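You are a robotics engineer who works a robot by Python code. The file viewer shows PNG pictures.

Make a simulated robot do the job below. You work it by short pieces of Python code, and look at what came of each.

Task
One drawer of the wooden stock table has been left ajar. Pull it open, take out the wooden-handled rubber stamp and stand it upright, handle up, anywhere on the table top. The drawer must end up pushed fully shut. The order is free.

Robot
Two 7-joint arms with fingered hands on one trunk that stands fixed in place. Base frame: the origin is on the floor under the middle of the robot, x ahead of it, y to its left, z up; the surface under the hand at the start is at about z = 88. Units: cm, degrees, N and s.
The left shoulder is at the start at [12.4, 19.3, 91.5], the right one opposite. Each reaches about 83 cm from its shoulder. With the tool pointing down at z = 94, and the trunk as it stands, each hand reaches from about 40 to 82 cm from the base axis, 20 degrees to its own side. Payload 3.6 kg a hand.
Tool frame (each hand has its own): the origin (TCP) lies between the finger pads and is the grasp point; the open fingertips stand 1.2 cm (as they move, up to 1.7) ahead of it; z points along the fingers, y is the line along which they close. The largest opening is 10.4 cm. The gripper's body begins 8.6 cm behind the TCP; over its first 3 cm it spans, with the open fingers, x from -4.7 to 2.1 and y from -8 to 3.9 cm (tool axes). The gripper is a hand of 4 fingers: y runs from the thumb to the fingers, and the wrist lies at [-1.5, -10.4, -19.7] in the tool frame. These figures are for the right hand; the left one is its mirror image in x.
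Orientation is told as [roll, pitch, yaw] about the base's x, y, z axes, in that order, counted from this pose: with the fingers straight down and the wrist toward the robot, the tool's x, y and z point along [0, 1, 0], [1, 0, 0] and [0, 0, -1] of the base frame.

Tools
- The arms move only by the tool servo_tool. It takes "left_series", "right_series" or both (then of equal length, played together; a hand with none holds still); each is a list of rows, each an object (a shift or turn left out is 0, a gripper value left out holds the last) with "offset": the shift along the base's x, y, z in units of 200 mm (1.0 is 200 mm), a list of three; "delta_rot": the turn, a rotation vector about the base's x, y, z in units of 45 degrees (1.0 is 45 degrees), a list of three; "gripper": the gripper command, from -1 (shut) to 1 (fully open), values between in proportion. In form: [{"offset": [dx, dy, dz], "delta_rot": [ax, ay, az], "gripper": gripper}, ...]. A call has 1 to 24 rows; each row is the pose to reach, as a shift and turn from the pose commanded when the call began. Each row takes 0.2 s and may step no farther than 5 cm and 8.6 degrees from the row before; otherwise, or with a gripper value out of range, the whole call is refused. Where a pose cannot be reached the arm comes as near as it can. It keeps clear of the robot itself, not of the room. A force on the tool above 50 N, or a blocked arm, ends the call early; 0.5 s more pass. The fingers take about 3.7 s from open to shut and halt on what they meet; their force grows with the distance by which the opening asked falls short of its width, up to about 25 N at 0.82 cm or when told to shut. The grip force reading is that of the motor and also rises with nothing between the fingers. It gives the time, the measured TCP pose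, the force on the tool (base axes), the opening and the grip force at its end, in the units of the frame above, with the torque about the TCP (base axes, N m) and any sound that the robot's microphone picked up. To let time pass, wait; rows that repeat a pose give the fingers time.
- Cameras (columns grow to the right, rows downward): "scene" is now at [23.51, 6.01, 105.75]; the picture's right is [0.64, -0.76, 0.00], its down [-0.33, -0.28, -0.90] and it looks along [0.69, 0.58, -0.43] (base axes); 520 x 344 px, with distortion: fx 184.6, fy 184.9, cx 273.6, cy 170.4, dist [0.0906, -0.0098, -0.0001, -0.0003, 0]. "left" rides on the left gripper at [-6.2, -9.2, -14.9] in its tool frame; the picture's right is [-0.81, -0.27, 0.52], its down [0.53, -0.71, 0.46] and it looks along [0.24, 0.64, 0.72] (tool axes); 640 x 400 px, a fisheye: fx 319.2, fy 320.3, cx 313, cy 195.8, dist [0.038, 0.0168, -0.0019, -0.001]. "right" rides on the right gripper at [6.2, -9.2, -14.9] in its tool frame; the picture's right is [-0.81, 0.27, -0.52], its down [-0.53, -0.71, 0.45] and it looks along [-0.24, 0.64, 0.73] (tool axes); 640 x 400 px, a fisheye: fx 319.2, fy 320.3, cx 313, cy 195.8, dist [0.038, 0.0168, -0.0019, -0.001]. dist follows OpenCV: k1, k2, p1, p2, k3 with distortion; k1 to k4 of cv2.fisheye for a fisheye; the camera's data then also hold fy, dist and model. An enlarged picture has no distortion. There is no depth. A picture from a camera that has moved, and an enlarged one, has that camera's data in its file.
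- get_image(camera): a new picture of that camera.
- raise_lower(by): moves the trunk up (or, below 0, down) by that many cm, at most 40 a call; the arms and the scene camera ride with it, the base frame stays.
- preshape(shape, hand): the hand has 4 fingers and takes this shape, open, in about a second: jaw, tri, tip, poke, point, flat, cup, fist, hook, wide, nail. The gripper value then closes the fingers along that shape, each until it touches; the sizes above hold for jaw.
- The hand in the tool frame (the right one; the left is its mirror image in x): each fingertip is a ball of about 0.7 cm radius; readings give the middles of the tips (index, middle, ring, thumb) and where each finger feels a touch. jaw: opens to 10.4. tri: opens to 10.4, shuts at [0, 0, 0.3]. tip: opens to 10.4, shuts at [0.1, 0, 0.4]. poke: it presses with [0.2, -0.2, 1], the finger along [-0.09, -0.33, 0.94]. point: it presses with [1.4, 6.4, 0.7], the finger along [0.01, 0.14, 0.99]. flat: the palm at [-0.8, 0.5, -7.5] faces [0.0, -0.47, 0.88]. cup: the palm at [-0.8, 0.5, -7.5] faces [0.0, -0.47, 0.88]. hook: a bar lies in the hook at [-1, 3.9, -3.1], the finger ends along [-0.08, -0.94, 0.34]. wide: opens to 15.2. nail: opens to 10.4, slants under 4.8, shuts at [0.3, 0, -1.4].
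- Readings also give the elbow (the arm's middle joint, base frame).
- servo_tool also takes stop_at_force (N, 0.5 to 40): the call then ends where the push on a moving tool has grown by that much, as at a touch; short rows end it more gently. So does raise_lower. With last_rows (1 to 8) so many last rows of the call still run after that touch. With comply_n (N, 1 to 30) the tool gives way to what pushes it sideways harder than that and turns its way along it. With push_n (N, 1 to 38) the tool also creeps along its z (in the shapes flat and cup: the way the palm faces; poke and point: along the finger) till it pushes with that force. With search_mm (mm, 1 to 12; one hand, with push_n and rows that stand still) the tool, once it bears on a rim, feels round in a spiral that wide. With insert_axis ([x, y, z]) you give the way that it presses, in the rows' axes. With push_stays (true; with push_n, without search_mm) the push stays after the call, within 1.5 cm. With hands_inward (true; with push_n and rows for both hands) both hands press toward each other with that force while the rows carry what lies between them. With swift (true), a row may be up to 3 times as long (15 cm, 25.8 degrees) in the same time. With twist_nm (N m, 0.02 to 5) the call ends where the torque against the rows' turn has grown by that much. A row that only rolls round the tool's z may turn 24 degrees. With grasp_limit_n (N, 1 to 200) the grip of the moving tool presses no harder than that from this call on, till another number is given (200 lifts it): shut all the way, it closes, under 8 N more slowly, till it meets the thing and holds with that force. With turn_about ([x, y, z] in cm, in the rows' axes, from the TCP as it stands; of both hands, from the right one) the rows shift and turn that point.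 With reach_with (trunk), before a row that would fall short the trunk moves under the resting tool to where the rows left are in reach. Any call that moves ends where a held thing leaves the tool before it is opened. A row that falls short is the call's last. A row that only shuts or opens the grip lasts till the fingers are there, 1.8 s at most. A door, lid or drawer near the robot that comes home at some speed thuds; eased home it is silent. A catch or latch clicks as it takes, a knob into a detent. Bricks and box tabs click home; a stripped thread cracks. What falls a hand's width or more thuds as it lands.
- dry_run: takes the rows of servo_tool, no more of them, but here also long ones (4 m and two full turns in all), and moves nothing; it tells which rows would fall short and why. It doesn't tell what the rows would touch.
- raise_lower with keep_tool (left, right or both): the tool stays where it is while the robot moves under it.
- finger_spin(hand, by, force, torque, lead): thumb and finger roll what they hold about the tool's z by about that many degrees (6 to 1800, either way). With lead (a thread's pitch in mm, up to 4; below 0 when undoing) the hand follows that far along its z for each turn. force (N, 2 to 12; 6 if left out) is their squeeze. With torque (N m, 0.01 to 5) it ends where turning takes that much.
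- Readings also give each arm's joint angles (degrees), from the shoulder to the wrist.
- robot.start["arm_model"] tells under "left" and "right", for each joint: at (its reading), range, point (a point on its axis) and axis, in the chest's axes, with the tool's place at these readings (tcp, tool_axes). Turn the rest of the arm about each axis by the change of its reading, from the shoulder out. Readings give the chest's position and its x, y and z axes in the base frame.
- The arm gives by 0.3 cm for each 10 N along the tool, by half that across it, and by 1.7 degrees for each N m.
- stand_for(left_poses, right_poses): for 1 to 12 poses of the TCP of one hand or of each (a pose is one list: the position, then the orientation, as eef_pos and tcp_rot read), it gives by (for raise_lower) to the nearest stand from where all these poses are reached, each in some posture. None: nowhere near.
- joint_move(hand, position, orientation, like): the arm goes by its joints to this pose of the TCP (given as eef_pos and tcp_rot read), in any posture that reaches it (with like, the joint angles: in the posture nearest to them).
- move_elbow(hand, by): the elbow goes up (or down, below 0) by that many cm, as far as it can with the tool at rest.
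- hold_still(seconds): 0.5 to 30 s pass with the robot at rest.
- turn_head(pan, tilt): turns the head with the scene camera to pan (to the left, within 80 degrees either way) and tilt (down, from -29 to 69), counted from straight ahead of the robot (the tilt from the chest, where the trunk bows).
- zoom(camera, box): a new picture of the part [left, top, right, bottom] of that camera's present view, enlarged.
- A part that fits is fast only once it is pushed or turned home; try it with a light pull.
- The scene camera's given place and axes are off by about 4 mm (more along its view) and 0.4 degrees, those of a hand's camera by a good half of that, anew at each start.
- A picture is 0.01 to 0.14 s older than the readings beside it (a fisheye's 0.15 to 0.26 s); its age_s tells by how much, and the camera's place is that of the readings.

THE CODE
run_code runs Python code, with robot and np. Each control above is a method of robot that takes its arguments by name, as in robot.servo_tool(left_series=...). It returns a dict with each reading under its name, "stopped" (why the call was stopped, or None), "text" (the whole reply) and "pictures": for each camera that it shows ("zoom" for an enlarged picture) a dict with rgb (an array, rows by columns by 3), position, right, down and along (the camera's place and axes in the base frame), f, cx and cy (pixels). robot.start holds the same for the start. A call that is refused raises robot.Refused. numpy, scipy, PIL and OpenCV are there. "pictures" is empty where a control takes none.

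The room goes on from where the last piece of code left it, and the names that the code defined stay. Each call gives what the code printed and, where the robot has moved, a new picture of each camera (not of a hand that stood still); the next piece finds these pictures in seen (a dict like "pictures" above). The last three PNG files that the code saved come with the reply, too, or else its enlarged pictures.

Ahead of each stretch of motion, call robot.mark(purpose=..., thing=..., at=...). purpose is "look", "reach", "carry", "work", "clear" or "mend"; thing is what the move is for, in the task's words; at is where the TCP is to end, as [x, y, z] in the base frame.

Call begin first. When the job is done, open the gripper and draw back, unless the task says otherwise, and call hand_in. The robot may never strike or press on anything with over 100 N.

Request:
begin()

```text
The code runs in /workdir/runs/start0.
time_s: 0.0
left_eef_pos: [35.63, 47.4, 112.31]
left_tcp_rot: [0.0, 0.0, 0.1]
left_wrist_force: [0.0, 0.8, 0.0]
left_wrist_torque: [-0.02, -0.01, 0.01]
left_gripper_width: 10.38
left_grip_force: 0.2
left_shape: jaw
left_fingertips: [[-0.53, 5.78, 0.31], [1.07, 5.95, 0.41], [2.81, 6.0, 0.02], [0.07, -5.88, 0.24]]
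left_joint angles: [49.6, 113.7, 52.8, 72.5, 104.8, -115.0, 1.8]
left_elbow: [12.41, 46.95, 106.28]
right_eef_pos: [58.13, 1.6, 106.67]
right_tcp_rot: [0.0, 0.0, 0.2]
right_wrist_force: [0.7, -0.7, -0.2]
right_wrist_torque: [-0.03, 0.01, 0.0]
right_gripper_width: 10.37
right_grip_force: 0.1
right_shape: jaw
right_fingertips: [[0.63, 5.77, 0.3], [-1.1, 5.92, 0.36], [-2.91, 5.9, -0.05], [-0.06, -5.9, 0.2]]
right_joint angles: [163.6, 7.8, -65.8, 66.8, -105.2, 108.9, -124.8]
right_elbow: [38.41, -20.87, 108.83]
trunk travel left (down, up): [-14.9, 38.7]
chest position: [10.89, 0.03, 93.02]
chest axes: [[0.7386, 0.0003, -0.6741], [-0.0004, 1.0, 0.0], [0.6741, 0.0003, 0.7386]]
head pan, tilt: [40.1, 25.4]
at 0 s; pictures: scene, right, left
```

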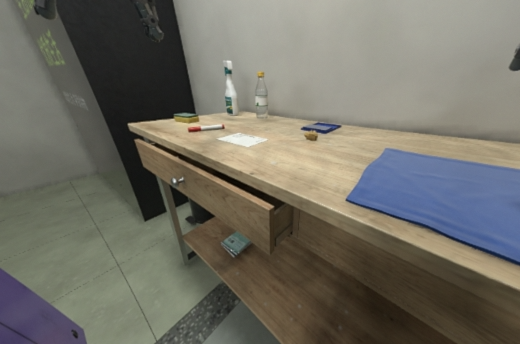

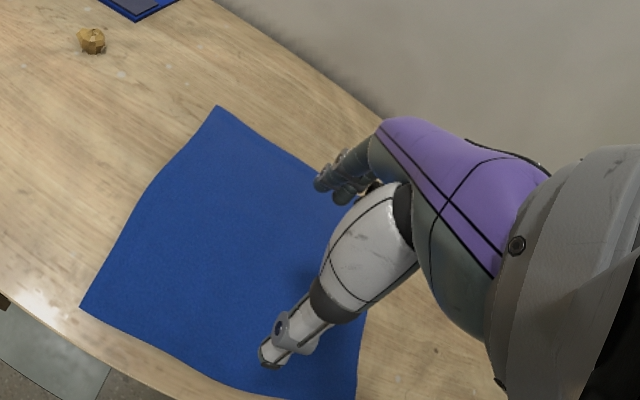

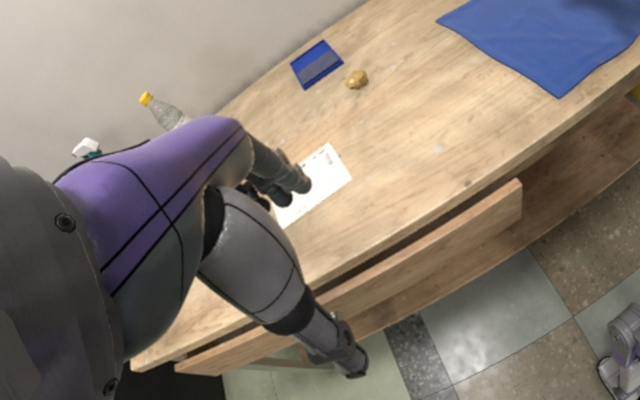

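```python
import json
s=robot.start
print(s.keys())
for k,v in s['pictures'].items():
    print(k,{kk:(vv if kk!='rgb' else vv.shape) for kk,vv in v.items()})
print(s['arm_model'])
z=robot.zoom(camera='scene',box=[110,100,330,270])
print({kk:(vv if kk!='rgb' else vv.shape) for kk,vv in z['pictures']['zoom'].items()})
z2=robot.zoom(camera='scene',box=[150,160,210,200])
print({kk:(vv if kk!='rgb' else vv.shape) for kk,vv in z2['pictures']['zoom'].items()})
```

```text
dict_keys(['stopped', 'text', 'time_s', 'left_eef_pos', 'left_tcp_rot', 'left_wrist_force', 'left_wrist_torque', 'left_gripper_width', 'left_grip_force', 'left_shape', 'left_fingertips', 'left_joint angles', 'left_elbow', 'right_eef_pos', 'right_tcp_rot', 'right_wrist_force', 'right_wrist_torque', 'right_gripper_width', 'right_grip_force', 'right_shape', 'right_fingertips', 'right_joint angles', 'right_elbow', 'trunk travel left (down, up)', 'chest position', 'chest axes', 'head pan, tilt', 'pictures', 'arm_model'])
scene {'position': array([ 23.51,   6.01, 105.75]), 'right': array([ 0.6449, -0.7643,  0.    ]), 'down': array([-0.3277, -0.2765, -0.9034]), 'along': array([ 0.6905,  0.5826, -0.4288]), 'f': 184.6, 'cx': 273.6, 'cy': 170.4, 'fy': 184.9, 'dist': array([ 0.0906, -0.0098, -0.0001, -0.0003,  0.    ]), 'model': 'radial', 'age_s': 0.043, 'rgb': (344, 520, 3)}
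right {'position': array([ 48.93,   7.8 , 121.56]), 'right': array([ 0.276 , -0.8094,  0.5183]), 'down': array([-0.7107, -0.5349, -0.4569]), 'along': array([ 0.6471, -0.2422, -0.7229]), 'f': 319.2, 'cx': 313.0, 'cy': 195.8, 'fy': 320.3, 'dist': array([ 0.038 ,  0.0168, -0.0019, -0.001 ]), 'model': 'fisheye', 'age_s': 0.182, 'rgb': (400, 640, 3)}
left {'position': array([ 26.52,  41.34, 127.21]), 'right': array([-0.2751, -0.8107, -0.5169]), 'down': array([-0.7139,  0.5323, -0.455 ]), 'along': array([ 0.644 ,  0.2439, -0.7251]), 'f': 319.2, 'cx': 313.0, 'cy': 195.8, 'fy': 320.3, 'dist': array([ 0.038 ,  0.0168, -0.0019, -0.001 ]), 'model': 'fisheye', 'age_s': 0.174, 'rgb': (400, 640, 3)}
{'left': {'at': [49.62, 113.65, 52.77, 72.49, 104.84, -114.97, 1.84], 'range': [[-66.0, 170.0], [-23.0, 147.0], [-147.0, 147.0], [2.0, 144.0], [-164.0, 164.0], [-115.0, 115.0], [-172.0, 172.0]], 'point': [[2.0, 12.46, 0.0], [2.0, 19.26, 0.0], [-0.86, 27.83, 2.43], [-8.01, 46.91, 10.83], [-11.01, 49.47, 19.66], [-15.87, 48.9, 38.62], [-10.46, 48.9, 37.61]], 'axis': [[0.0, -1.0, 0.0], [0.6478, 0.0, 0.7618], [0.3057, -0.916, -0.2599], [0.938, 0.2427, 0.2476], [0.2481, 0.029, -0.9683], [-0.0061, -0.9995, -0.0315], [-0.9829, 0.0002, 0.1842]], 'slides': [False, False, False, False, False, False, False], 'tcp': [5.15, 47.4, 31.09], 'tool_axes': [[0.0002, 1.0, 0.0], [0.7386, -0.0001, 0.6741], [0.6741, -0.0002, -0.7386]]}, 'right': {'at': [163.61, 7.8, -65.76, 66.82, -105.22, 108.91, -124.81], 'range': [[-66.0, 170.0], [-23.0, 147.0], [-147.0, 147.0], [2.0, 144.0], [-164.0, 164.0], [-115.0, 115.0], [-172.0, 172.0]], 'point': [[2.0, -12.46, 0.0], [2.0, -19.26, 0.0], [4.62, -20.53, 8.9], [9.68, -20.86, 30.34], [8.81, -15.1, 38.05], [4.51, 0.11, 49.61], [9.92, 0.12, 48.6]], 'axis': [[0.0, -1.0, 0.0],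 [0.9594, 0.0, -0.2822], [0.2796, -0.1358, 0.9505], [-0.8905, -0.4067, 0.2039], [-0.2198, 0.777, 0.5899], [-0.1505, 0.5704, -0.8075], [0.9831, 0.0001, -0.1832]], 'slides': [False, False, False, False, False, False, False], 'tcp': [25.53, 1.62, 42.1], 'tool_axes': [[-0.0002, 1.0, -0.0006], [0.7379, 0.0006, 0.6749], [0.6749, -0.0003, -0.7379]]}}
{'position': array([ 23.51,   6.01, 105.75]), 'right': array([ 0.6449, -0.7643,  0.    ]), 'down': array([-0.3277, -0.2765, -0.9034]), 'along': array([ 0.6905,  0.5826, -0.4288]), 'f': 387.0, 'cx': 363.1, 'cy': 144.3, 'age_s': 0.043, 'rgb': (347, 520, 3)}
{'position': array([ 23.51,   6.01, 105.75]), 'right': array([ 0.6449, -0.7643,  0.    ]), 'down': array([-0.3277, -0.2765, -0.9034]), 'along': array([ 0.6905,  0.5826, -0.4288]), 'f': 1622.1, 'cx': 1059.4, 'cy': 90.4, 'age_s': 0.043, 'rgb': (347, 520, 3)}
at 0 s; pictures: 002_zoom.png, 003_zoom.png
```

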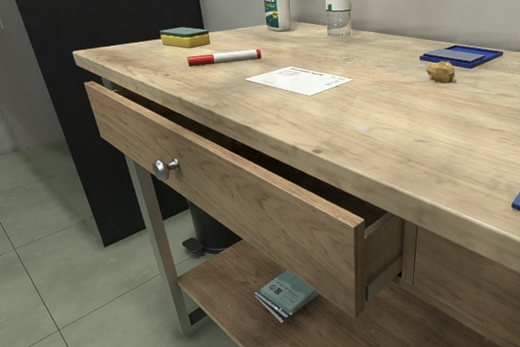

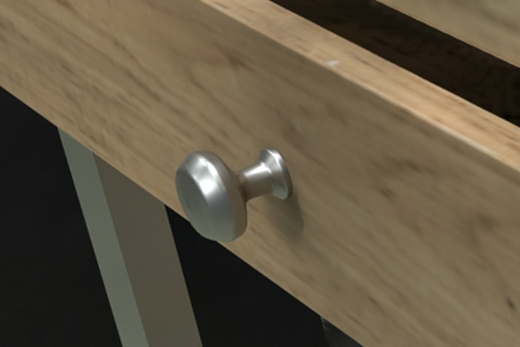

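```python
import cv2
from PIL import Image
from scipy.spatial.transform import Rotation as Rot
np.set_printoptions(precision=2,suppress=True)
def ray(p,u,v):
    K=np.array([[p['f'],0,p['cx']],[0,p.get('fy',p['f']),p['cy']],[0,0,1.]])
    pt=np.array([[[u,v]]],float)
    m=p.get('model')
    if m=='fisheye': xy=cv2.fisheye.undistortPoints(pt,K,np.array(p['dist'],float).reshape(4,1))[0,0]
    elif m=='radial': xy=cv2.undistortPointsIter(pt,K,np.array(p['dist'],float),None,None,(3,100,1e-9))[0,0]
    else: xy=np.array([(u-K[0,2])/K[0,0],(v-K[1,2])/K[1,1]])
    d=np.array(p['right'])*xy[0]+np.array(p['down'])*xy[1]+np.array(p['along'])
    return np.array(p['position'],float),d/np.linalg.norm(d)
def proj(p,X):
    X=np.atleast_2d(np.array(X,float))-p['position']
    c=np.stack([X@p['right'],X@p['down'],X@p['along']],1)
    K=np.array([[p['f'],0,p['cx']],[0,p.get('fy',p['f']),p['cy']],[0,0,1.]])
    m=p.get('model')
    if m=='fisheye': return cv2.fisheye.projectPoints(c.reshape(-1,1,3),np.zeros(3),np.zeros(3),K,np.array(p['dist'],float))[0].reshape(-1,2)
    return cv2.projectPoints(c,np.zeros(3),np.zeros(3),K,np.array(p['dist'],float) if m else None)[0].reshape(-1,2)
def hit(p,u,v,val,ax=2):
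    o,d=ray(p,u,v); return o+d*(val-o[ax])/d[ax]
def tri(*obs):
    A=np.zeros((3,3));b=np.zeros(3);rs=[]
    for p,u,v in obs:
        o,d=ray(p,u,v);M=np.eye(3)-np.outer(d,d);A+=M;b+=M@o;rs.append((o,M))
    X=np.linalg.solve(A,b)
    return X,[round(float(np.linalg.norm(M@(X-o))),2) for o,M in rs]
def zoom(c,b):
    return robot.zoom(camera=c,box=b)['pictures']['zoom']
S0=s['pictures']['scene'];L0=s['pictures']['left'];R0=s['pictures']['right']
zs=z['pictures']['zoom'];zk=z2['pictures']['zoom']
zl1=zoom('left',[420,130,600,250])
zl2=zoom('left',[110,280,290,400])
zl3=zoom('left',[250,280,430,400])
```

```text
at 0 s; pictures: 004_zoom.png, 005_zoom.png, 006_zoom.png
```

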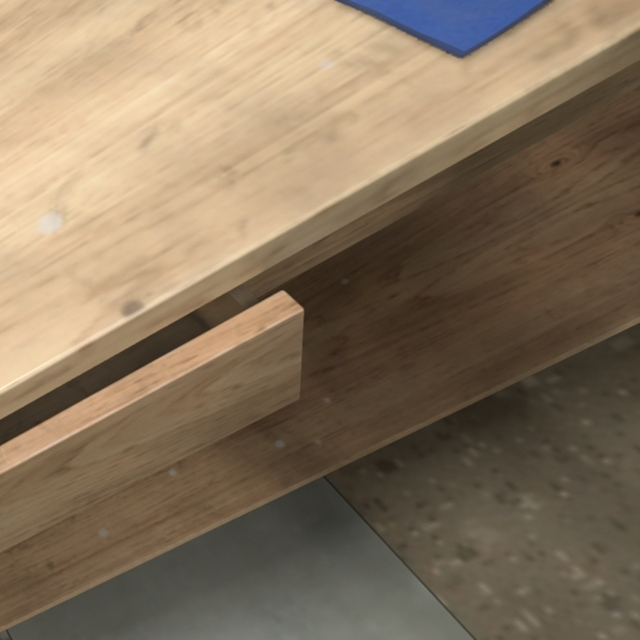

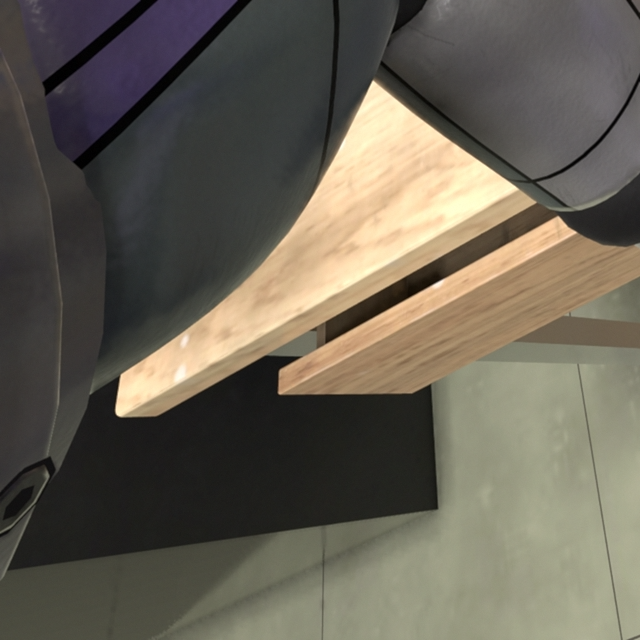

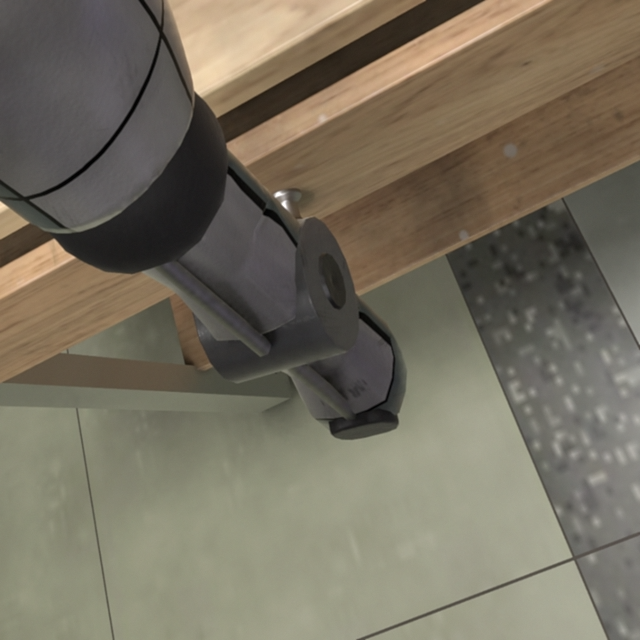

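```python
print('front top right outer',tri((zs,355,227),(zl1,304,311)))
print('front top right inner',tri((zs,364,221),(zl1,283,290)))
print('front bottom right outer',tri((zs,356,318),(zl1,300,400)))
print('front top left outer',tri((zs,84,83),(zl2,279,394)))
print('front bottom left outer',tri((zs,101,137),(zl2,412,393)))
print('table corner left',tri((zs,73,52),(zl2,118,414)))
print('knob foot',tri((zk,276,174),(zl3,287,203)))
print('cloth corner',tri((S0,347,200),(zl1,462,55),(R0,80,306)))
print('cloth corner2',tri((S0,386,149),(L0,436,21),(R0,217,105)))
print('nut',tri((S0,311,135),(L0,357,79),(R0,92,41)))
for nm,uv in dict(paper=(300,80),marker=(225,60),sponge=(185,44),bottle1=(278,29),bottle2=(340,35),pad=(462,58)).items():
    print(nm,hit(zs,*uv,88))
```

```text
front top right outer (array([45.42, 25.73, 83.01]), [0.23, 0.23])
front top right inner (array([46.9 , 25.72, 82.97]), [0.08, 0.08])
front bottom right outer (array([45.38, 25.71, 71.01]), [0.24, 0.24])
front top left outer (array([45.42, 99.07, 83.17]), [0.0, 0.0])
front bottom left outer (array([45.43, 99.23, 71.03]), [0.0, 0.0])
table corner left (array([ 47.84, 110.06,  87.58]), [0.03, 0.03])
knob foot (array([45.08, 62.39, 77.14]), [0.2, 0.2])
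cloth corner (array([51.11, 13.77, 87.93]), [0.33, 0.3, 0.38])
cloth corner2 (array([83.18, 15.11, 88.19]), [0.37, 0.04, 0.4])
nut (array([79.43, 36.59, 89.31]), [0.15, 0.18, 0.27])
paper [64.26 53.98 88.  ]
marker [64.19 76.05 88.  ]
sponge [67.15 97.74 88.  ]
bottle1 [95.37 98.63 88.  ]
bottle2 [99.61 78.21 88.  ]
pad [95.99 41.06 88.  ]
at 0 s; pictures: none, as the robot has not moved
```

```python
for uv in [(276,174),(258,180),(243,184),(213,196),(199,200),(205,150),(222,241)]:
    print(uv,hit(zk,*uv,62.4,1))
zs2=zoom('scene',[255,185,335,265])
print(np.linalg.norm(np.array([42.5,62.4,77])-zk['position']))
o,a=ray(zk,205,150);o,b=ray(zk,222,241);print(np.arccos(a@b)*66)
```

```text
(276, 174) [45.29 62.4  77.16]
(258, 180) [44.62 62.4  77.18]
(243, 184) [44.08 62.4  77.24]
(213, 196) [42.98 62.4  77.21]
(199, 200) [42.49 62.4  77.25]
(205, 150) [43.1  62.4  79.03]
(222, 241) [42.9  62.4  75.37]
66.08339201342497
3.3321232557644302
at 0 s; pictures: 007_zoom.png
```

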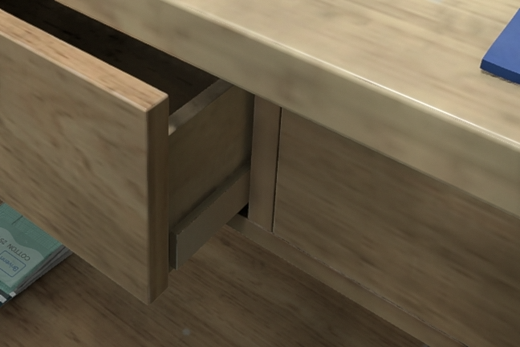

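```python
print('neighbour front corner',hit(zs2,273,232,71), 'own',hit(zs2,149,305,71),hit(zs2,168,288,71), hit(zs2,147,111,83),hit(zs2,168,96,83))
RB=np.array([[0,1,0],[1,0,0],[0,0,-1.]]).T
def Rof(rpy): return Rot.from_euler('xyz',rpy,degrees=True).as_matrix()@RB
def rpyof(R): return Rot.from_matrix(R@RB.T).as_euler('xyz',degrees=True)
def Rzy(zd,yd):
    zd=np.array(zd,float);zd/=np.linalg.norm(zd);yd=np.array(yd,float);yd-=zd*(yd@zd);yd/=np.linalg.norm(yd)
    return np.stack([np.cross(yd,zd),yd,zd],1)
AM=s['arm_model']['left']
def fk(q,st):
    C=np.array(st['chest axes']).T;c=np.array(st['chest position'])
    R=np.eye(3);t=np.zeros(3);pts=[]
    for i in range(7):
        a=np.array(AM['axis'][i]);a=a/np.linalg.norm(a);p=np.array(AM['point'][i])
        pts.append(R@p+t)
        Ri=Rot.from_rotvec(a*np.radians(q[i]-AM['at'][i])).as_matrix()
        t=R@(p-Ri@p)+t;R=R@Ri
    return C@(R@np.array(AM['tcp'])+t)+c, C@R@np.array(AM['tool_axes']).T, np.array(pts)@C.T+c
print(fk(s['left_joint angles'],s))
st=s
def cur(): return np.array(st['left_eef_pos']),Rof(st['left_tcp_rot'])
def rows_from(poses,p0=None,R0_=None):
    if p0 is None: p0,R0_=cur()
    out=[]
    for P in poses:
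        r={'offset':list(map(float,(np.array(P[0])-p0)/20)),'delta_rot':list(map(float,np.degrees(Rot.from_matrix(P[1]@R0_.T).as_rotvec())/45))}
        if len(P)>2 and P[2] is not None: r['gripper']=float(P[2])
        out.append(r)
    return out
def gv(w): return float(np.clip(w/10.4*2-1,-1,1))
for a in (15,30,45):
    Rk=Rzy([np.cos(np.radians(a)),0,-np.sin(np.radians(a))],[0,1,0])
    K=np.array([43.4,62.4,77.2])
    r=robot.dry_run(left_series=rows_from([(K-Rk[:,2]*9,Rk),(K,Rk),(K-[10,0,0],Rk),(K-[20,0,0],Rk),(K-[30,0,0],Rk)]))
    print(a,rpyof(Rk),r['text'])
print(r.keys())
```

```text
neighbour front corner [53.72 23.64 71.  ] own [45.55 25.73 71.  ] [46.98 25.67 71.  ] [45.67 25.81 83.  ] [47.11 25.8  83.  ]
(array([ 35.62,  47.43, 112.53]), array([[-0.,  1., -0.],
       [ 1.,  0.,  0.],
       [ 0., -0., -1.]]), array([[ 12.36,  12.49,  91.67],
       [ 12.36,  19.29,  91.67],
       [ 11.88,  27.86,  95.4 ],
       [ 12.26,  46.93, 106.44],
       [ 15.99,  49.48, 114.99],
       [ 25.18,  48.89, 132.27],
       [ 28.49,  48.9 , 127.88]]))
15 [-75.   0.  90.] every row is in reach
left fingertips at the last pose, as now bent (base frame): [[13.9, 68.2, 77.8], [13.5, 68.3, 76.1], [12.7, 68.4, 74.6], [13.6, 56.5, 77.2]]
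30 [-60.   0.  90.] left hand would fall short: row 4, 5 (row 4: joint 2, 7 at its end (1 is at the shoulder); short by 5.9 cm and 0.0 degrees; another posture of the arm reaches the last pose; with reach_with the robot looks for a place from which the rows are in reach)
left fingertips at the last pose, as now bent (base frame): [[14.0, 68.2, 77.6], [13.2, 68.3, 76.1], [12.0, 68.4, 74.9], [13.6, 56.5, 77.2]]
45 [-45.   0.  90.] left hand would fall short: row 4, 5 (row 4: joint 2 at its end (1 is at the shoulder); short by 5.0 cm and 0.0 degrees; another posture of the arm reaches the last pose; with reach_with the robot looks for a place from which the rows are in reach)
left fingertips at the last pose, as now bent (base frame): [[14.1, 68.2, 77.5], [13.0, 68.3, 76.2], [11.5, 68.4, 75.3], [13.6, 56.5, 77.1]]
dict_keys(['stopped', 'text', 'left hand would fall short', 'left fingertips at the last pose, as now bent (base frame)', 'pictures'])
at 0 s; pictures: scene
```

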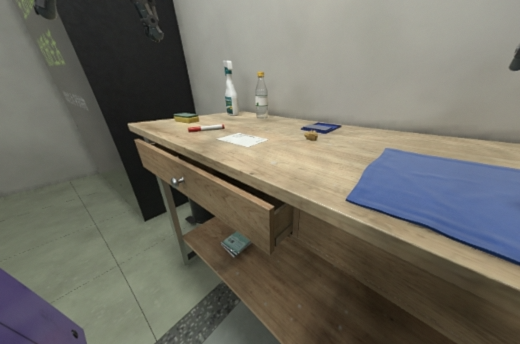

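```python
from scipy.optimize import least_squares
LO=np.array(AM['range'])[:,0];HI=np.array(AM['range'])[:,1]
def ik(p,R,q0,st,w=0.002):
    q0=np.clip(np.array(q0,float),LO+0.01,HI-0.01)
    def f(q):
        pp,RR,_=fk(q,st)
        return np.r_[pp-p,np.degrees(Rot.from_matrix(RR@R.T).as_rotvec())*0.5,w*(q-q0)]
    r=least_squares(f,q0,bounds=(LO,HI),max_nfev=60)
    return r.x,np.linalg.norm(r.fun[:6])
rng=np.random.default_rng(0)
def sols(p,R,st,n=25):
    out=[]
    for i in range(n):
        q,e=ik(p,R,LO+(HI-LO)*rng.random(7),st)
        if e<0.2: out.append((float(np.min(np.minimum(q-LO,HI-q))),q,fk(q,st)[2][3]))
    out.sort(key=lambda x:-x[0]);return out
import time
t=time.time()
a=15
Rk=Rzy([np.cos(np.radians(a)),0,-np.sin(np.radians(a))],[0,1,0])
for d in (0,25):
    print('pull',d)
    for m,q,e in sols(K-[d,0,0],Rk,s,20)[:10]: print(round(m),q.round(),e.round())
print(time.time()-t)
```

```text
pull 0
27 [ 26.  26.  62. 117.  36. -49.  79.] [ 6. 35. 65.]
27 [  91.  119.  -91.  117.  -33.  -43. -138.] [  3.  48. 100.]
25 [  55.  122.  -72.  117.  -37.  -54. -116.] [ 10.  47. 106.]
21 [  39.   20.   66.  117. -143.   58. -115.] [12. 32. 63.]
18 [  60.   13.   75.  117. -146.   71. -135.] [22. 29. 63.]
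17 [ 89. 119. -90. 117. 147.  43.  43.] [  3.  48. 100.]
17 [ 93. 119. -92. 117. 147.  42.  41.] [  2.  48. 100.]
15 [  11.   33.   59.  117. -149.   40.  -82.] [ 1. 38. 70.]
8 [ -58.   58.   73.  117.  -23.  -35. -162.] [-2. 47. 93.]
6 [  -2.   40.   58.  117. -158.   34.  -61.] [-2. 41. 75.]
pull 25
28 [ 34.  16. 113. 116.  71. -86.  37.] [ 7. 31. 63.]
26 [ 37.  18. 114. 116.  69. -89.  36.] [ 9. 31. 63.]
22 [  40.   19.  115.  116. -112.   93. -145.] [10. 32. 63.]
19 [ 44.  21. 117. 116.  65. -96.  33.] [12. 33. 63.]
12 [  50.   24.  119.  116.   61. -103.   30.] [15. 34. 64.]
12 [  50.   24.  119.  116.   60. -103.   30.] [15. 34. 64.]
6 [-60.  20.  63. 116.  66.  22.  99.] [-16.  33.  97.]
0 [ -37.   12.   74.  116.  -34.   13. -172.] [-17.  28.  86.]
0 [  96.  147. -124.  116.   89.   49.   90.] [ -9.  38. 105.]
0 [  96.  147. -124.  116.  -91.  -49.  -90.] [ -8.  38. 105.]
3.2782232761383057
at 0 s; pictures: none, as the robot has not moved
```

```python
from scipy.spatial.transform import Slerp
Pre=K-Rk[:,2]*10
q0=np.array(s['left_joint angles'])
qg,e=ik(Pre,Rk,[28,24,75,120,45,-60,70],s);print(qg,e)
for t in np.linspace(0,1,9):
    p,R,pts=fk(q0+(qg-q0)*t,s);print(p,rpyof(R),'elbow',pts[3],'wrist',pts[5])
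def seg(pa,Ra,pb,Rb,n,ga=None,gb=None,ease=True):
    sl=Slerp([0,1],Rot.from_matrix([Ra,Rb]));out=[]
    for i in range(1,n+1):
        t=i/n
        u=0.5*t+0.5*(t*t*(3-2*t)) if ease else t
        out.append((np.array(pa)+(np.array(pb)-np.array(pa))*u,sl(min(u,1)).as_matrix(),None if gb is None else ga+(gb-ga)*t))
    return out
p0,Rc=cur()
path=seg(p0,Rc,Pre,Rk,18)
q=q0
for P in path:
    q,e=ik(P[0],P[1],q,s,w=0.01);print(q.round(),round(e,2),fk(q,s)[2][3])
print(robot.dry_run(left_series=rows_from(path+[(K,Rk),(K-[10,0,0],Rk),(K-[20,0,0],Rk),(K-[25,0,0],Rk),(K-[30,0,0],Rk)]))['text'])
```

```text
[ 23.67  19.93  80.97 123.2   53.52 -59.93  65.29] 0.00022958167571527063
[ 35.62  47.43 112.53] [0.09 0.02 0.01] elbow [ 12.26  46.93 106.44] wrist [ 25.18  48.89 132.27]
[ 39.58  49.9  107.65] [-8.5  -5.22  6.99] elbow [ 13.35  49.31 100.61] wrist [ 26.97  52.78 125.91]
[ 42.64  51.97 102.88] [-18.4   -9.48  15.81] elbow [13.78 50.48 94.35] wrist [ 27.75  55.7  119.16]
[44.63 53.88 98.35] [-29.38 -12.12  26.43] elbow [13.5  50.39 87.97] wrist [ 27.5   57.63 112.25]
[45.39 55.82 94.08] [-40.8  -12.69  38.48] elbow [12.51 49.03 81.79] wrist [ 26.28  58.55 105.4 ]
[44.75 57.83 90.05] [-51.75 -11.16  51.31] elbow [10.88 46.45 76.11] wrist [24.19 58.42 98.86]
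[42.58 59.79 86.26] [-61.39  -7.96  64.35] elbow [ 8.74 42.75 71.22] wrist [21.35 57.26 92.87]
[38.86 61.44 82.77] [-69.18  -3.92  77.29] elbow [ 6.28 38.08 67.35] wrist [17.97 55.07 87.66]
[33.74 62.4  79.79] [-75.   0.  90.] elbow [ 3.69 32.63 64.67] wrist [14.29 51.95 83.45]
[  52.  110.   53.   77.  103. -114.    6.] 0.0 [ 12.01  47.88 104.49]
[  54.  105.   53.   81.  100. -114.   10.] 0.0 [ 11.91  48.79 102.23]
[  57.  100.   54.   85.   96. -115.   14.] 0.0 [12.1  49.64 99.46]
[  67.   94.   48.   90.   92. -115.   19.] 0.04 [12.38 50.27 96.37]
[  33.   87.   85.   95.   88. -115.   23.] 0.27 [12.81 50.6  92.91]
[  33.   81.   86.   99.   85. -114.   27.] 0.0 [12.23 50.57 89.7 ]
[  34.   75.   87.  104.   82. -111.   30.] 0.0 [11.71 50.15 86.28]
[  35.   68.   88.  108.   79. -109.   33.] 0.0 [11.25 49.33 82.82]
[  35.   61.   88.  112.   76. -106.   36.] 0.0 [10.91 48.09 79.41]
[  36.   55.   88.  115.   72. -103.   39.] 0.0 [10.73 46.48 76.18]
[  37.   48.   88.  118.   68. -100.   41.] 0.0 [10.74 44.55 73.2 ]
[ 38.  42.  88. 120.  65. -96.  42.] 0.0 [10.98 42.42 70.57]
[ 40.  36.  88. 122.  61. -93.  44.] 0.0 [11.44 40.19 68.34]
[ 41.  31.  88. 123.  58. -90.  45.] 0.0 [12.08 38.   66.54]
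[ 43.  27.  88. 123.  55. -86.  46.] 0.0 [12.85 35.97 65.15]
[ 45.  23.  88. 124.  52. -84.  47.] 0.0 [13.67 34.17 64.13]
[ 46.  20.  88. 123.  50. -81.  48.] 0.0 [14.45 32.68 63.42]
[ 48.  18.  88. 123.  48. -79.  49.] 0.0 [15.13 31.52 62.96]
every row is in reach
left fingertips at the last pose, as now bent (base frame): [[13.9, 68.2, 77.8], [13.5, 68.3, 76.1], [12.7, 68.4, 74.6], [13.6, 56.5, 77.2]]
at 0 s; pictures: scene
```

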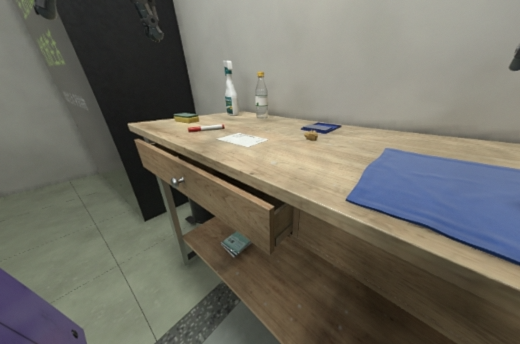

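```python
def show(r):
    for k in r:
        if k not in('text','pictures') and not k.startswith('right'): print(k,':',r[k])
def go(path,**kw):
    global st,cmd
    r=robot.servo_tool(left_series=rows_from(path,*cmd),**kw)
    st={**st,**r};show(r)
    cmd=(np.array(path[-1][0]),path[-1][1]) if (r['stopped'] is None and not any(k in kw for k in('comply_n','push_n'))) else cur()
    return r
cmd=cur()
Pre=K-Rk[:,2]*7
robot.mark(purpose='reach',thing='knob of the ajar drawer',at=list(map(float,K)))
r=go(seg(*cmd,Pre,Rk,18,1,gv(6)))
```

```text
stopped : None
time_s : 4.2
left_eef_pos : [36.47, 62.38, 78.99]
left_tcp_rot : [-75.0, -0.4, 89.9]
left_wrist_force : [-1.0, 0.6, -0.8]
left_wrist_torque : [-0.01, 0.02, 0.0]
left_gripper_width : 5.97
left_grip_force : 0.0
left_shape : jaw
left_fingertips : [[-0.58, 3.74, 0.42], [1.09, 3.67, 0.43], [2.72, 3.8, 0.05], [-0.02, -3.72, 0.37]]
left_joint angles : [44.7, 17.0, 81.2, 122.3, 45.3, -71.9, 52.6]
left_elbow : [14.03, 30.88, 62.51]
left joints allow a turn about the tool's z of : [210.0, -120.0]
trunk travel left (down, up) : [-14.9, 38.7]
chest position : [10.89, 0.03, 93.04]
chest axes : [[0.7386, 0.0, -0.6741], [0.0, 1.0, 0.0], [0.6741, 0.0, 0.7386]]
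head pan, tilt : [40.1, 25.4]
at 4 s; pictures: scene, left
```

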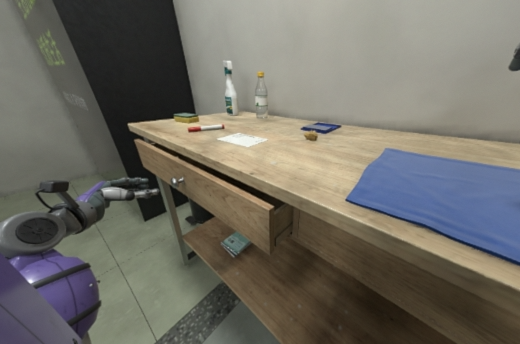

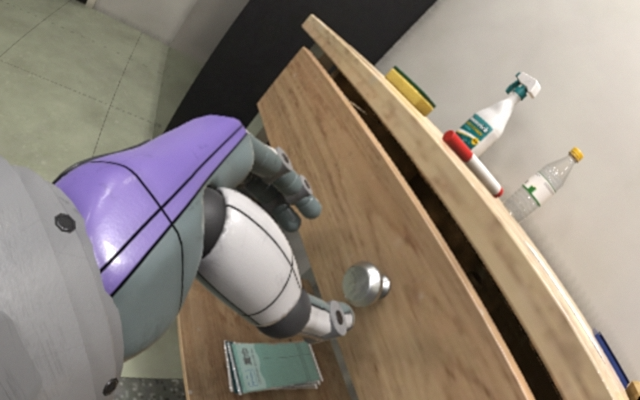

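```python
L1=seen['left']
zk2=zoom('left',[325,245,405,325])
print(proj(zk2,[[42.5,62.4,77.2],[43.2,62.4,77.2],[45.4,62.4,77.2]]))
print(proj(L1,[[45.42,99.07,83.17],[45.43,99.23,71.03]]))
```

```text
[[234.76 284.7 ]
 [277.98 293.46]
 [403.58 318.94]]
[[305.26  48.03]
 [258.03 105.17]]
at 4 s; pictures: 016_zoom.png
```

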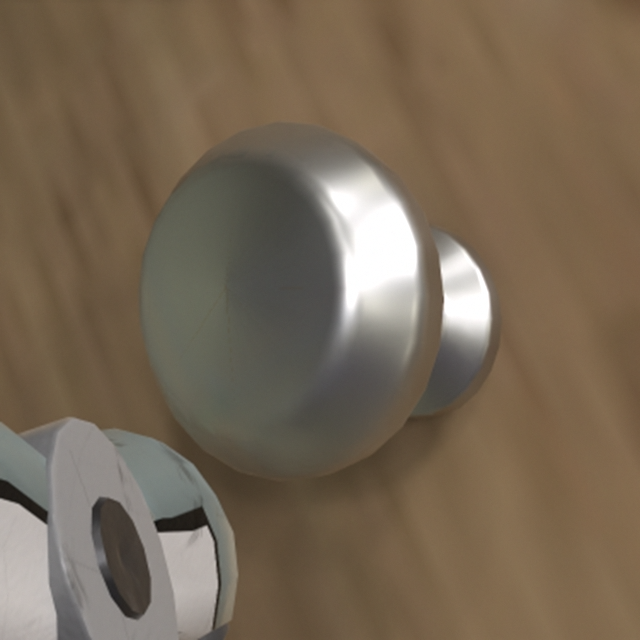

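```python
print(tri((zk2,291,302),(zk,212,196)))
K=np.array([43.7,62.4,77.3])
path=seg(*cmd,K,Rk,5,gv(6),gv(5))+[(K,Rk,-1),(K,Rk,-1)]
r=go(path)
```

```text
(array([42.85, 62.07, 77.45]), [0.06, 0.06])
stopped : None
time_s : 7.4
left_eef_pos : [44.04, 62.18, 77.33]
left_tcp_rot : [-75.0, -0.4, 89.8]
left_wrist_force : [6.9, -3.6, 0.2]
left_mean force : [5.23, -2.72, 0.21]
left_wrist_torque : [0.04, -0.06, 0.05]
left_gripper_width : 1.75
left_grip_force : 24.5
left_shape : jaw
left_fingertips : [[-0.61, 1.52, 0.32], [1.21, 1.28, 0.39], [2.79, 0.85, -0.01], [-0.05, -1.78, 0.27]]
left_touch : [[-0.72, 1.72, 0.0], [1.16, 1.14, -0.24], None, [0.04, -1.61, -0.37]]
left_joint angles : [51.7, 15.4, 70.0, 117.2, 34.7, -65.2, 52.9]
left_elbow : [17.86, 30.08, 62.47]
left joints allow a turn about the tool's z of : [210.0, -120.0]
trunk travel left (down, up) : [-14.9, 38.7]
chest position : [10.94, 0.01, 92.98]
chest axes : [[0.738, 0.0002, -0.6748], [0.0, 1.0, 0.0002], [0.6748, -0.0002, 0.738]]
head pan, tilt : [40.1, 25.4]
at 7 s; pictures: scene, left
```

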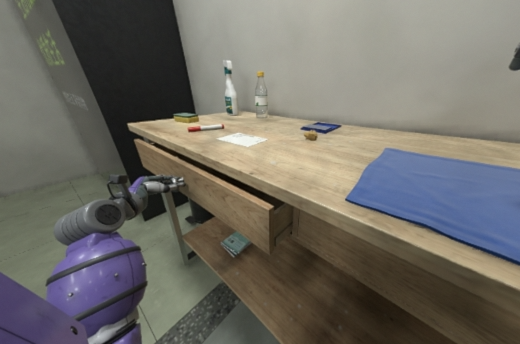

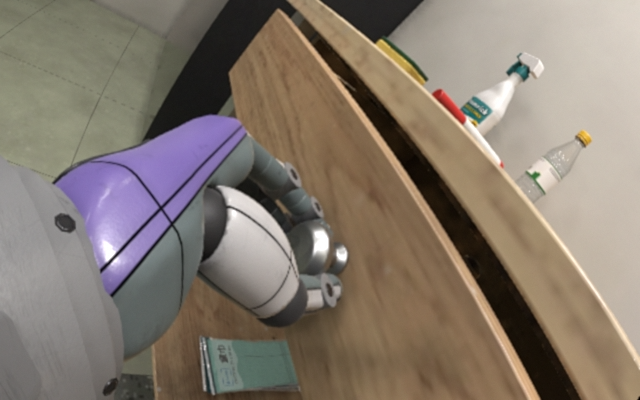

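```python
E=np.array([23.7,62.25,77.3])
robot.mark(purpose='work',thing='pull the drawer open',at=list(map(float,E)))
r=go(seg(*cmd,E,Rk,20),stop_at_force=28)
```

```text
stopped : None
time_s : 15.9
left_eef_pos : [24.66, 61.94, 77.83]
left_tcp_rot : [-75.2, -0.8, 89.3]
left_wrist_force : [18.0, 3.7, 11.7]
left_wrist_torque : [0.21, 0.13, -0.15]
left_gripper_width : 1.66
left_grip_force : 24.6
left_shape : jaw
left_fingertips : [[-0.63, 1.09, 0.14], [1.02, 1.42, 0.35], [2.79, 0.85, -0.01], [-0.32, -1.52, 0.09]]
left_touch : [[-0.78, 1.42, 0.05], [1.12, 1.87, -0.38], None, [-0.24, -1.44, -0.52]]
left_joint angles : [33.0, 14.6, 101.1, 120.3, 66.8, -76.6, 43.7]
left_elbow : [7.22, 29.8, 62.48]
left joints allow a turn about the tool's z of : [190.0, -170.0]
trunk travel left (down, up) : [-14.9, 38.7]
chest position : [11.04, -0.04, 92.68]
chest axes : [[0.7375, 0.0004, -0.6753], [0.0, 1.0, 0.0005], [0.6753, -0.0004, 0.7375]]
head pan, tilt : [40.1, 25.4]
at 16 s; pictures: scene, left
```

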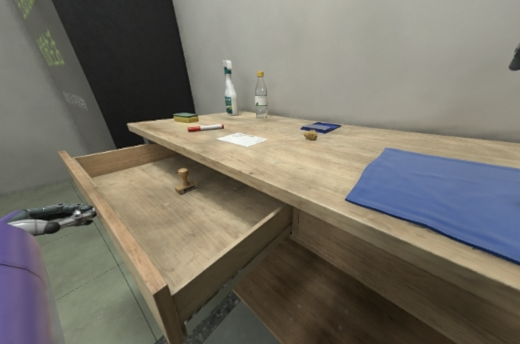

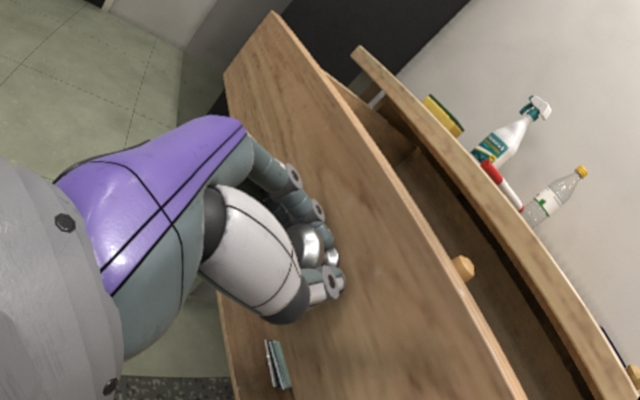

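```python
S2=seen['scene'];L2=seen['left']
print(r['text'])
za=zoom('scene',[155,160,215,200])
zb=zoom('left',[425,230,505,310])
zc=zoom('scene',[40,120,300,344])
print(tri((S2,183,172),(L2,463,268)))
```

```text
time_s: 15.9
left_eef_pos: [24.66, 61.94, 77.83]
left_tcp_rot: [-75.2, -0.8, 89.3]
left_wrist_force: [18.0, 3.7, 11.7]
left_wrist_torque: [0.21, 0.13, -0.15]
left_gripper_width: 1.66
left_grip_force: 24.6
left_shape: jaw
left_fingertips: [[-0.63, 1.09, 0.14], [1.02, 1.42, 0.35], [2.79, 0.85, -0.01], [-0.32, -1.52, 0.09]]
left_touch: [[-0.78, 1.42, 0.05], [1.12, 1.87, -0.38], -, [-0.24, -1.44, -0.52]]
left_joint angles: [33.0, 14.6, 101.1, 120.3, 66.8, -76.6, 43.7]
left_elbow: [7.22, 29.8, 62.48]
right_eef_pos: [58.22, 1.66, 106.7]
right_tcp_rot: [0.0, 0.1, 0.2]
right_wrist_force: [0.4, -0.3, -0.1]
right_wrist_torque: [-0.01, 0.0, 0.02]
right_gripper_width: 10.37
right_grip_force: 0.0
right_shape: jaw
right_fingertips: [[0.63, 5.77, 0.3], [-1.1, 5.92, 0.36], [-2.91, 5.9, -0.05], [-0.06, -5.9, 0.2]]
right_joint angles: [163.7, 7.8, -65.8, 66.7, -105.2, 108.9, -124.8]
right_elbow: [38.64, -20.81, 108.94]
left joints allow a turn about the tool's z of: [190.0, -170.0]
trunk travel left (down, up): [-14.9, 38.7]
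chest position: [11.04, -0.04, 92.68]
chest axes: [[0.7375, 0.0004, -0.6753], [0.0, 1.0, 0.0005], [0.6753, -0.0004, 0.7375]]
head pan, tilt: [40.1, 25.4]
(array([46.43, 63.17, 79.53]), [0.18, 0.18])
at 16 s; pictures: 021_zoom.png, 022_zoom.png, 023_zoom.png
```

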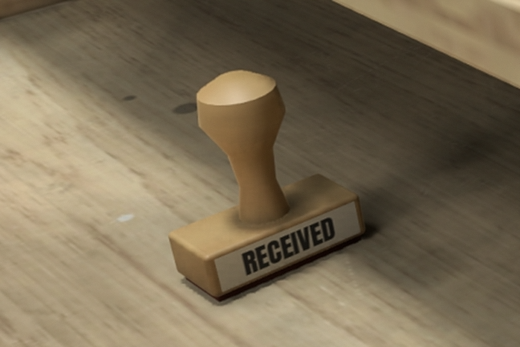

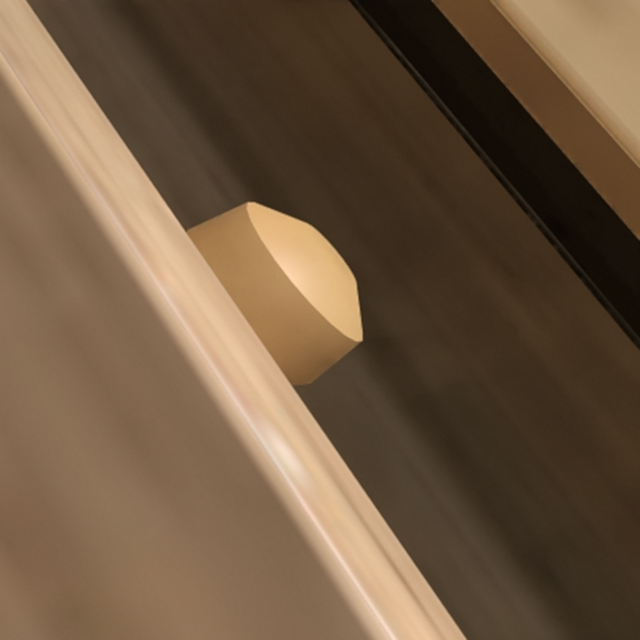

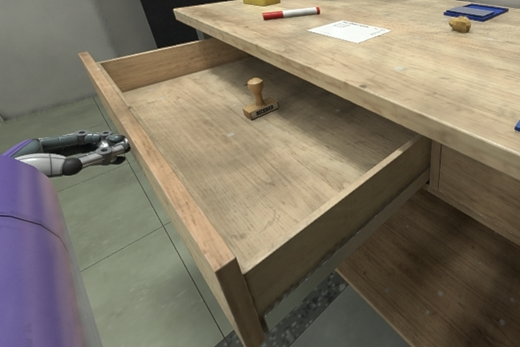

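```python
T,e=tri((za,236,90),(zb,305,272));print('top rim centre',T,e)
for uv in [(236,72),(197,96),(276,84),(199,122),(286,108),(238,182),(275,172),(239,218),(290,207),(264,212),(229,155),(273,147)]:
    o,d=ray(za,*uv);n=T-o;n[2]=0;n/=np.linalg.norm(n);X=o+d*((T-o)@n)/(d@n);print(uv,X,np.linalg.norm((X-T)[:2]).round(2))
for uv in [(169,235),(209,262),(359,195),(318,174)]: print(hit(za,*uv,74.6))
for uv in [(184,279),(219,303),(365,235)]: print(hit(za,*uv,72.5))
print('front',hit(zc,216,272,83),hit(zc,237,260,83),hit(zc,79,53,83),hit(zc,89,52,83))
print('table edge',hit(zc,174,9,88),hit(zc,515,152,88),hit(zc,340,78,88))
print('table edge',hit(zl1,320,208,88),hit(zl1,140,310,88),hit(zl2,300,312,88), hit(zl2,158,416,47.9,0))
```

```text
top rim centre [46.44 63.11 80.08] [0.14, 0.14]
(236, 72) [46.57 63.05 80.64] 0.14
(197, 96) [45.23 63.59 79.98] 1.3
(276, 84) [47.72 62.6  79.87] 1.38
(199, 122) [45.1  63.64 78.95] 1.44
(286, 108) [47.87 62.54 78.83] 1.54
(238, 182) [45.85 63.34 76.21] 0.63
(275, 172) [47.08 62.85 76.31] 0.69
(239, 218) [45.62 63.44 74.71] 0.89
(290, 207) [47.31 62.76 74.7 ] 0.93
(264, 212) [46.44 63.11 74.73] 0.01
(229, 155) [45.77 63.37 77.39] 0.72
(273, 147) [47.19 62.81 77.35] 0.81
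[43.38 64.41 74.6 ]
[43.43 61.34 74.6 ]
[49.62 61.78 74.6 ]
[49.47 64.66 74.6 ]
[43.56 64.59 72.5 ]
[43.62 61.9  72.5 ]
[49.78 62.32 72.5 ]
front [25.64 25.78 83.  ] [27.08 25.53 83.  ] [ 25.89 100.07  83.  ] [27.41 99.26 83.  ]
table edge [ 47.5  108.17  88.  ] [47.32 12.16 88.  ] [47.5  37.08 88.  ]
table edge [47.34 23.54 88.  ] [47.42 33.03 88.  ] [47.46 91.07 88.  ] [ 47.9  110.78  84.26]
at 16 s; pictures: none, as the robot has not moved
```

```python
g=robot.get_image(camera='left');print(g['text'])
zd=zoom('left',[380,120,620,400])
im=(np.clip((zd['rgb']/255.)**0.6*1.5,0,1)*255).astype(np.uint8);Image.fromarray(im).save('b.png')
for x in (60,65,70,75,80): print(x,proj(zd,[[x,70,72.4],[x,70,81],[x,97,81]]).round().tolist())
def Rg(a,yaw=0):
    return Rot.from_euler('z',yaw,degrees=True).as_matrix()@Rzy([np.cos(np.radians(a)),0,-np.sin(np.radians(a))],[0,1,0])
for a in (45,60,90):
    print(a,robot.stand_for(left_poses=[[41,63,79,*map(float,rpyof(Rg(a)))],[41,63,99,*map(float,rpyof(Rg(a)))],[56,66,95,*map(float,rpyof(Rg(a)))]])['text'])
    for P in ([41,63,79],[41,63,99],[56,66,95]):
        print(P)
        for m,q,e in sols(np.array(P,float),Rg(a),s,14)[:4]: print('   ',round(m),q.round(),e.round())
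```

```text
taken
60 [[88.0, 267.0], [161.0, 219.0], [30.0, 58.0]]
65 [[108.0, 273.0], [177.0, 229.0], [48.0, 73.0]]
70 [[126.0, 278.0], [192.0, 237.0], [65.0, 87.0]]
75 [[142.0, 283.0], [205.0, 245.0], [81.0, 99.0]]
80 [[156.0, 288.0], [216.0, 251.0], [95.0, 111.0]]
45 by: 0.0
[41, 63, 79]
    26 [ 14.  48.  66. 118.  38. -80.  84.] [ 4. 44. 75.]
    24 [120.  13.  84. 118. -28. -91. -16.] [42. 29. 86.]
    24 [144.  12.  95. 118. 140.  77. 144.] [42. 29. 97.]
    22 [ 103.  125.  -77.  118. -137.   39.  -47.] [ -1.  46. 100.]
[41, 63, 99]
    31 [116. 116. -42. 105.  71. -76.  97.] [ 2. 48. 97.]
    15 [  10.   76.   89.  105.   52. -100.   84.] [10. 50. 88.]
    15 [ 91. 132. -40. 105.  86. -53. 102.] [ -1.  44. 106.]
    13 [  21.   76.   81.  105.   50. -102.   82.] [11. 50. 87.]
[56, 66, 95]
    43 [ 31.  94.  37.  83.  56. -72.  98.] [15. 50. 95.]
    35 [ 128.   87.  -54.   83. -129.   77.  -86.] [17. 50. 93.]
    34 [ 136.   87.  -63.   83. -128.   76.  -85.] [17. 50. 93.]
    25 [121.  25.  46.  83. -30. -90.  28.] [40. 34. 88.]
60 by: 10.0
[41, 63, 79]
    28 [105. 119. -68. 114.  59. -58. 112.] [ 1. 48. 99.]
    26 [-40.  64.  93. 114.  53. -73. 101.] [ 2. 49. 90.]
    20 [150.   8.  93. 114. -57. -63. -36.] [ 42.  27. 101.]
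    11 [  58.  136.  -54.  114. -120.   28.  -42.] [  9.  43. 112.]
[41, 63, 99]
    31 [  91.  116.  -23.   96. -103.   84.  -91.] [  5.  48. 102.]
    14 [156.  10.  62.  96. -78. -83. -12.] [ 40.  27. 105.]
    8 [ 151.   95.  -58.   96.   54. -107.   79.] [12. 51. 93.]
    7 [ 71. 140. -33.  96. -79.  55. -90.] [  4.  41. 113.]
[56, 66, 95]
    36 [  14.  106.   49.   70. -116.   79.  -92.] [ 19.  49. 100.]
    33 [ 30. 114.  18.  70.  78. -69.  92.] [ 18.  47. 104.]
    29 [ -12.  103.   85.   70. -126.   86.  -96.] [20. 49. 97.]
    27 [132.  22.  47.  70. -51. -88.  22.] [40. 33. 93.]
90 by: None
[41, 63, 79]
    30 [116.  10.  63.  99. -70. -85. -10.] [42. 27. 84.]
    28 [ 72. 107. -32.  99.  67. -87.  92.] [ 11.  50. 100.]
    21 [ 47. 126. -30.  99. -95.  65. -83.] [ 13.  45. 109.]
    14 [ -49.   83.  104.   99. -126.  101.  -96.] [11. 51. 92.]
[41, 63, 99]
    13 [ 48. 134. -11.  77.  98. -85.  72.] [ 13.  42. 113.]
    0 [ 132.   34.   25.   77.  -60. -115.   -1.] [38. 38. 94.]
    0 [  34.  107.   40.   77.   60. -115.   66.] [ 16.  49. 102.]
    0 [ 43. 147. -26.  77. 117. -71.  67.] [ 15.  37. 117.]
[56, 66, 95]
    16 [150.  36.   7.  18. -46. -93.  38.] [ 35.  38. 102.]
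    16 [ 152.   34.   27.   18.  113.   90. -144.] [ 35.  38. 102.]
    15 [ 155.   30.   57.   17.   82.   85. -144.] [ 35.  37. 103.]
    11 [-25. 136. 127.  18.  12. -96.  46.] [ 34.  39. 102.]
at 16 s; pictures: scene, b.png
```

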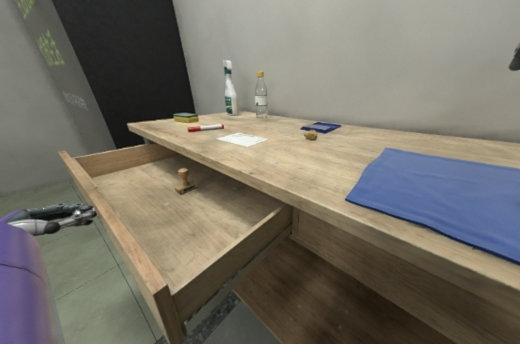

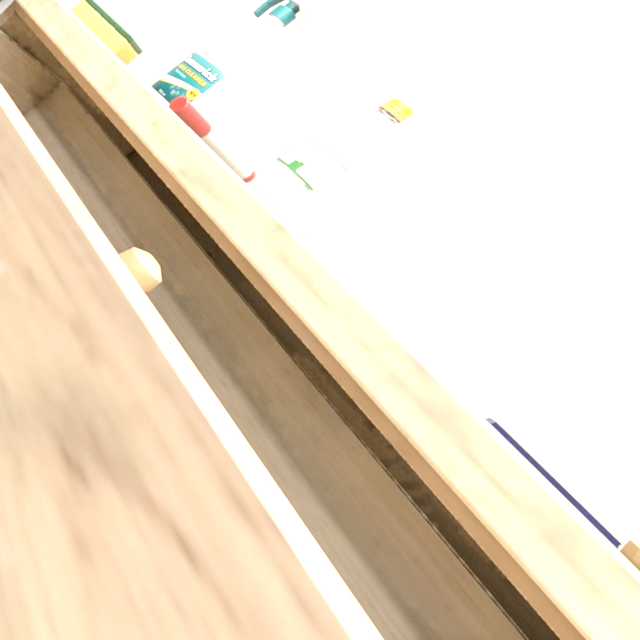

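```python
E=np.array([18.7,62.15,77.5])
robot.mark(purpose='work',thing='pull the drawer open',at=list(map(float,E)))
r=go(seg(*cmd,E,Rk,8),stop_at_force=9)
```

```text
stopped : None
time_s : 18.4
left_eef_pos : [19.52, 62.01, 77.82]
left_tcp_rot : [-74.9, -0.6, 89.2]
left_wrist_force : [17.7, 1.0, 5.3]
left_wrist_torque : [0.18, 0.11, -0.2]
left_gripper_width : 1.66
left_grip_force : 25.0
left_shape : jaw
left_fingertips : [[-0.59, 1.08, 0.08], [1.02, 1.42, 0.35], [2.79, 0.85, -0.01], [-0.32, -1.52, 0.09]]
left_touch : [[-0.67, 1.31, 0.03], [1.08, 1.75, -0.4], None, [-0.16, -1.39, -0.53]]
left_joint angles : [29.0, 14.9, 109.1, 117.0, 73.9, -80.3, 40.4]
left_elbow : [4.46, 29.76, 63.43]
left joints allow a turn about the tool's z of : [180.0, -170.0]
trunk travel left (down, up) : [-14.9, 38.7]
chest position : [11.04, -0.01, 92.71]
chest axes : [[0.7376, 0.0002, -0.6752], [0.0, 1.0, 0.0003], [0.6752, -0.0002, 0.7376]]
head pan, tilt : [40.1, 25.4]
at 18 s; pictures: scene, left
```

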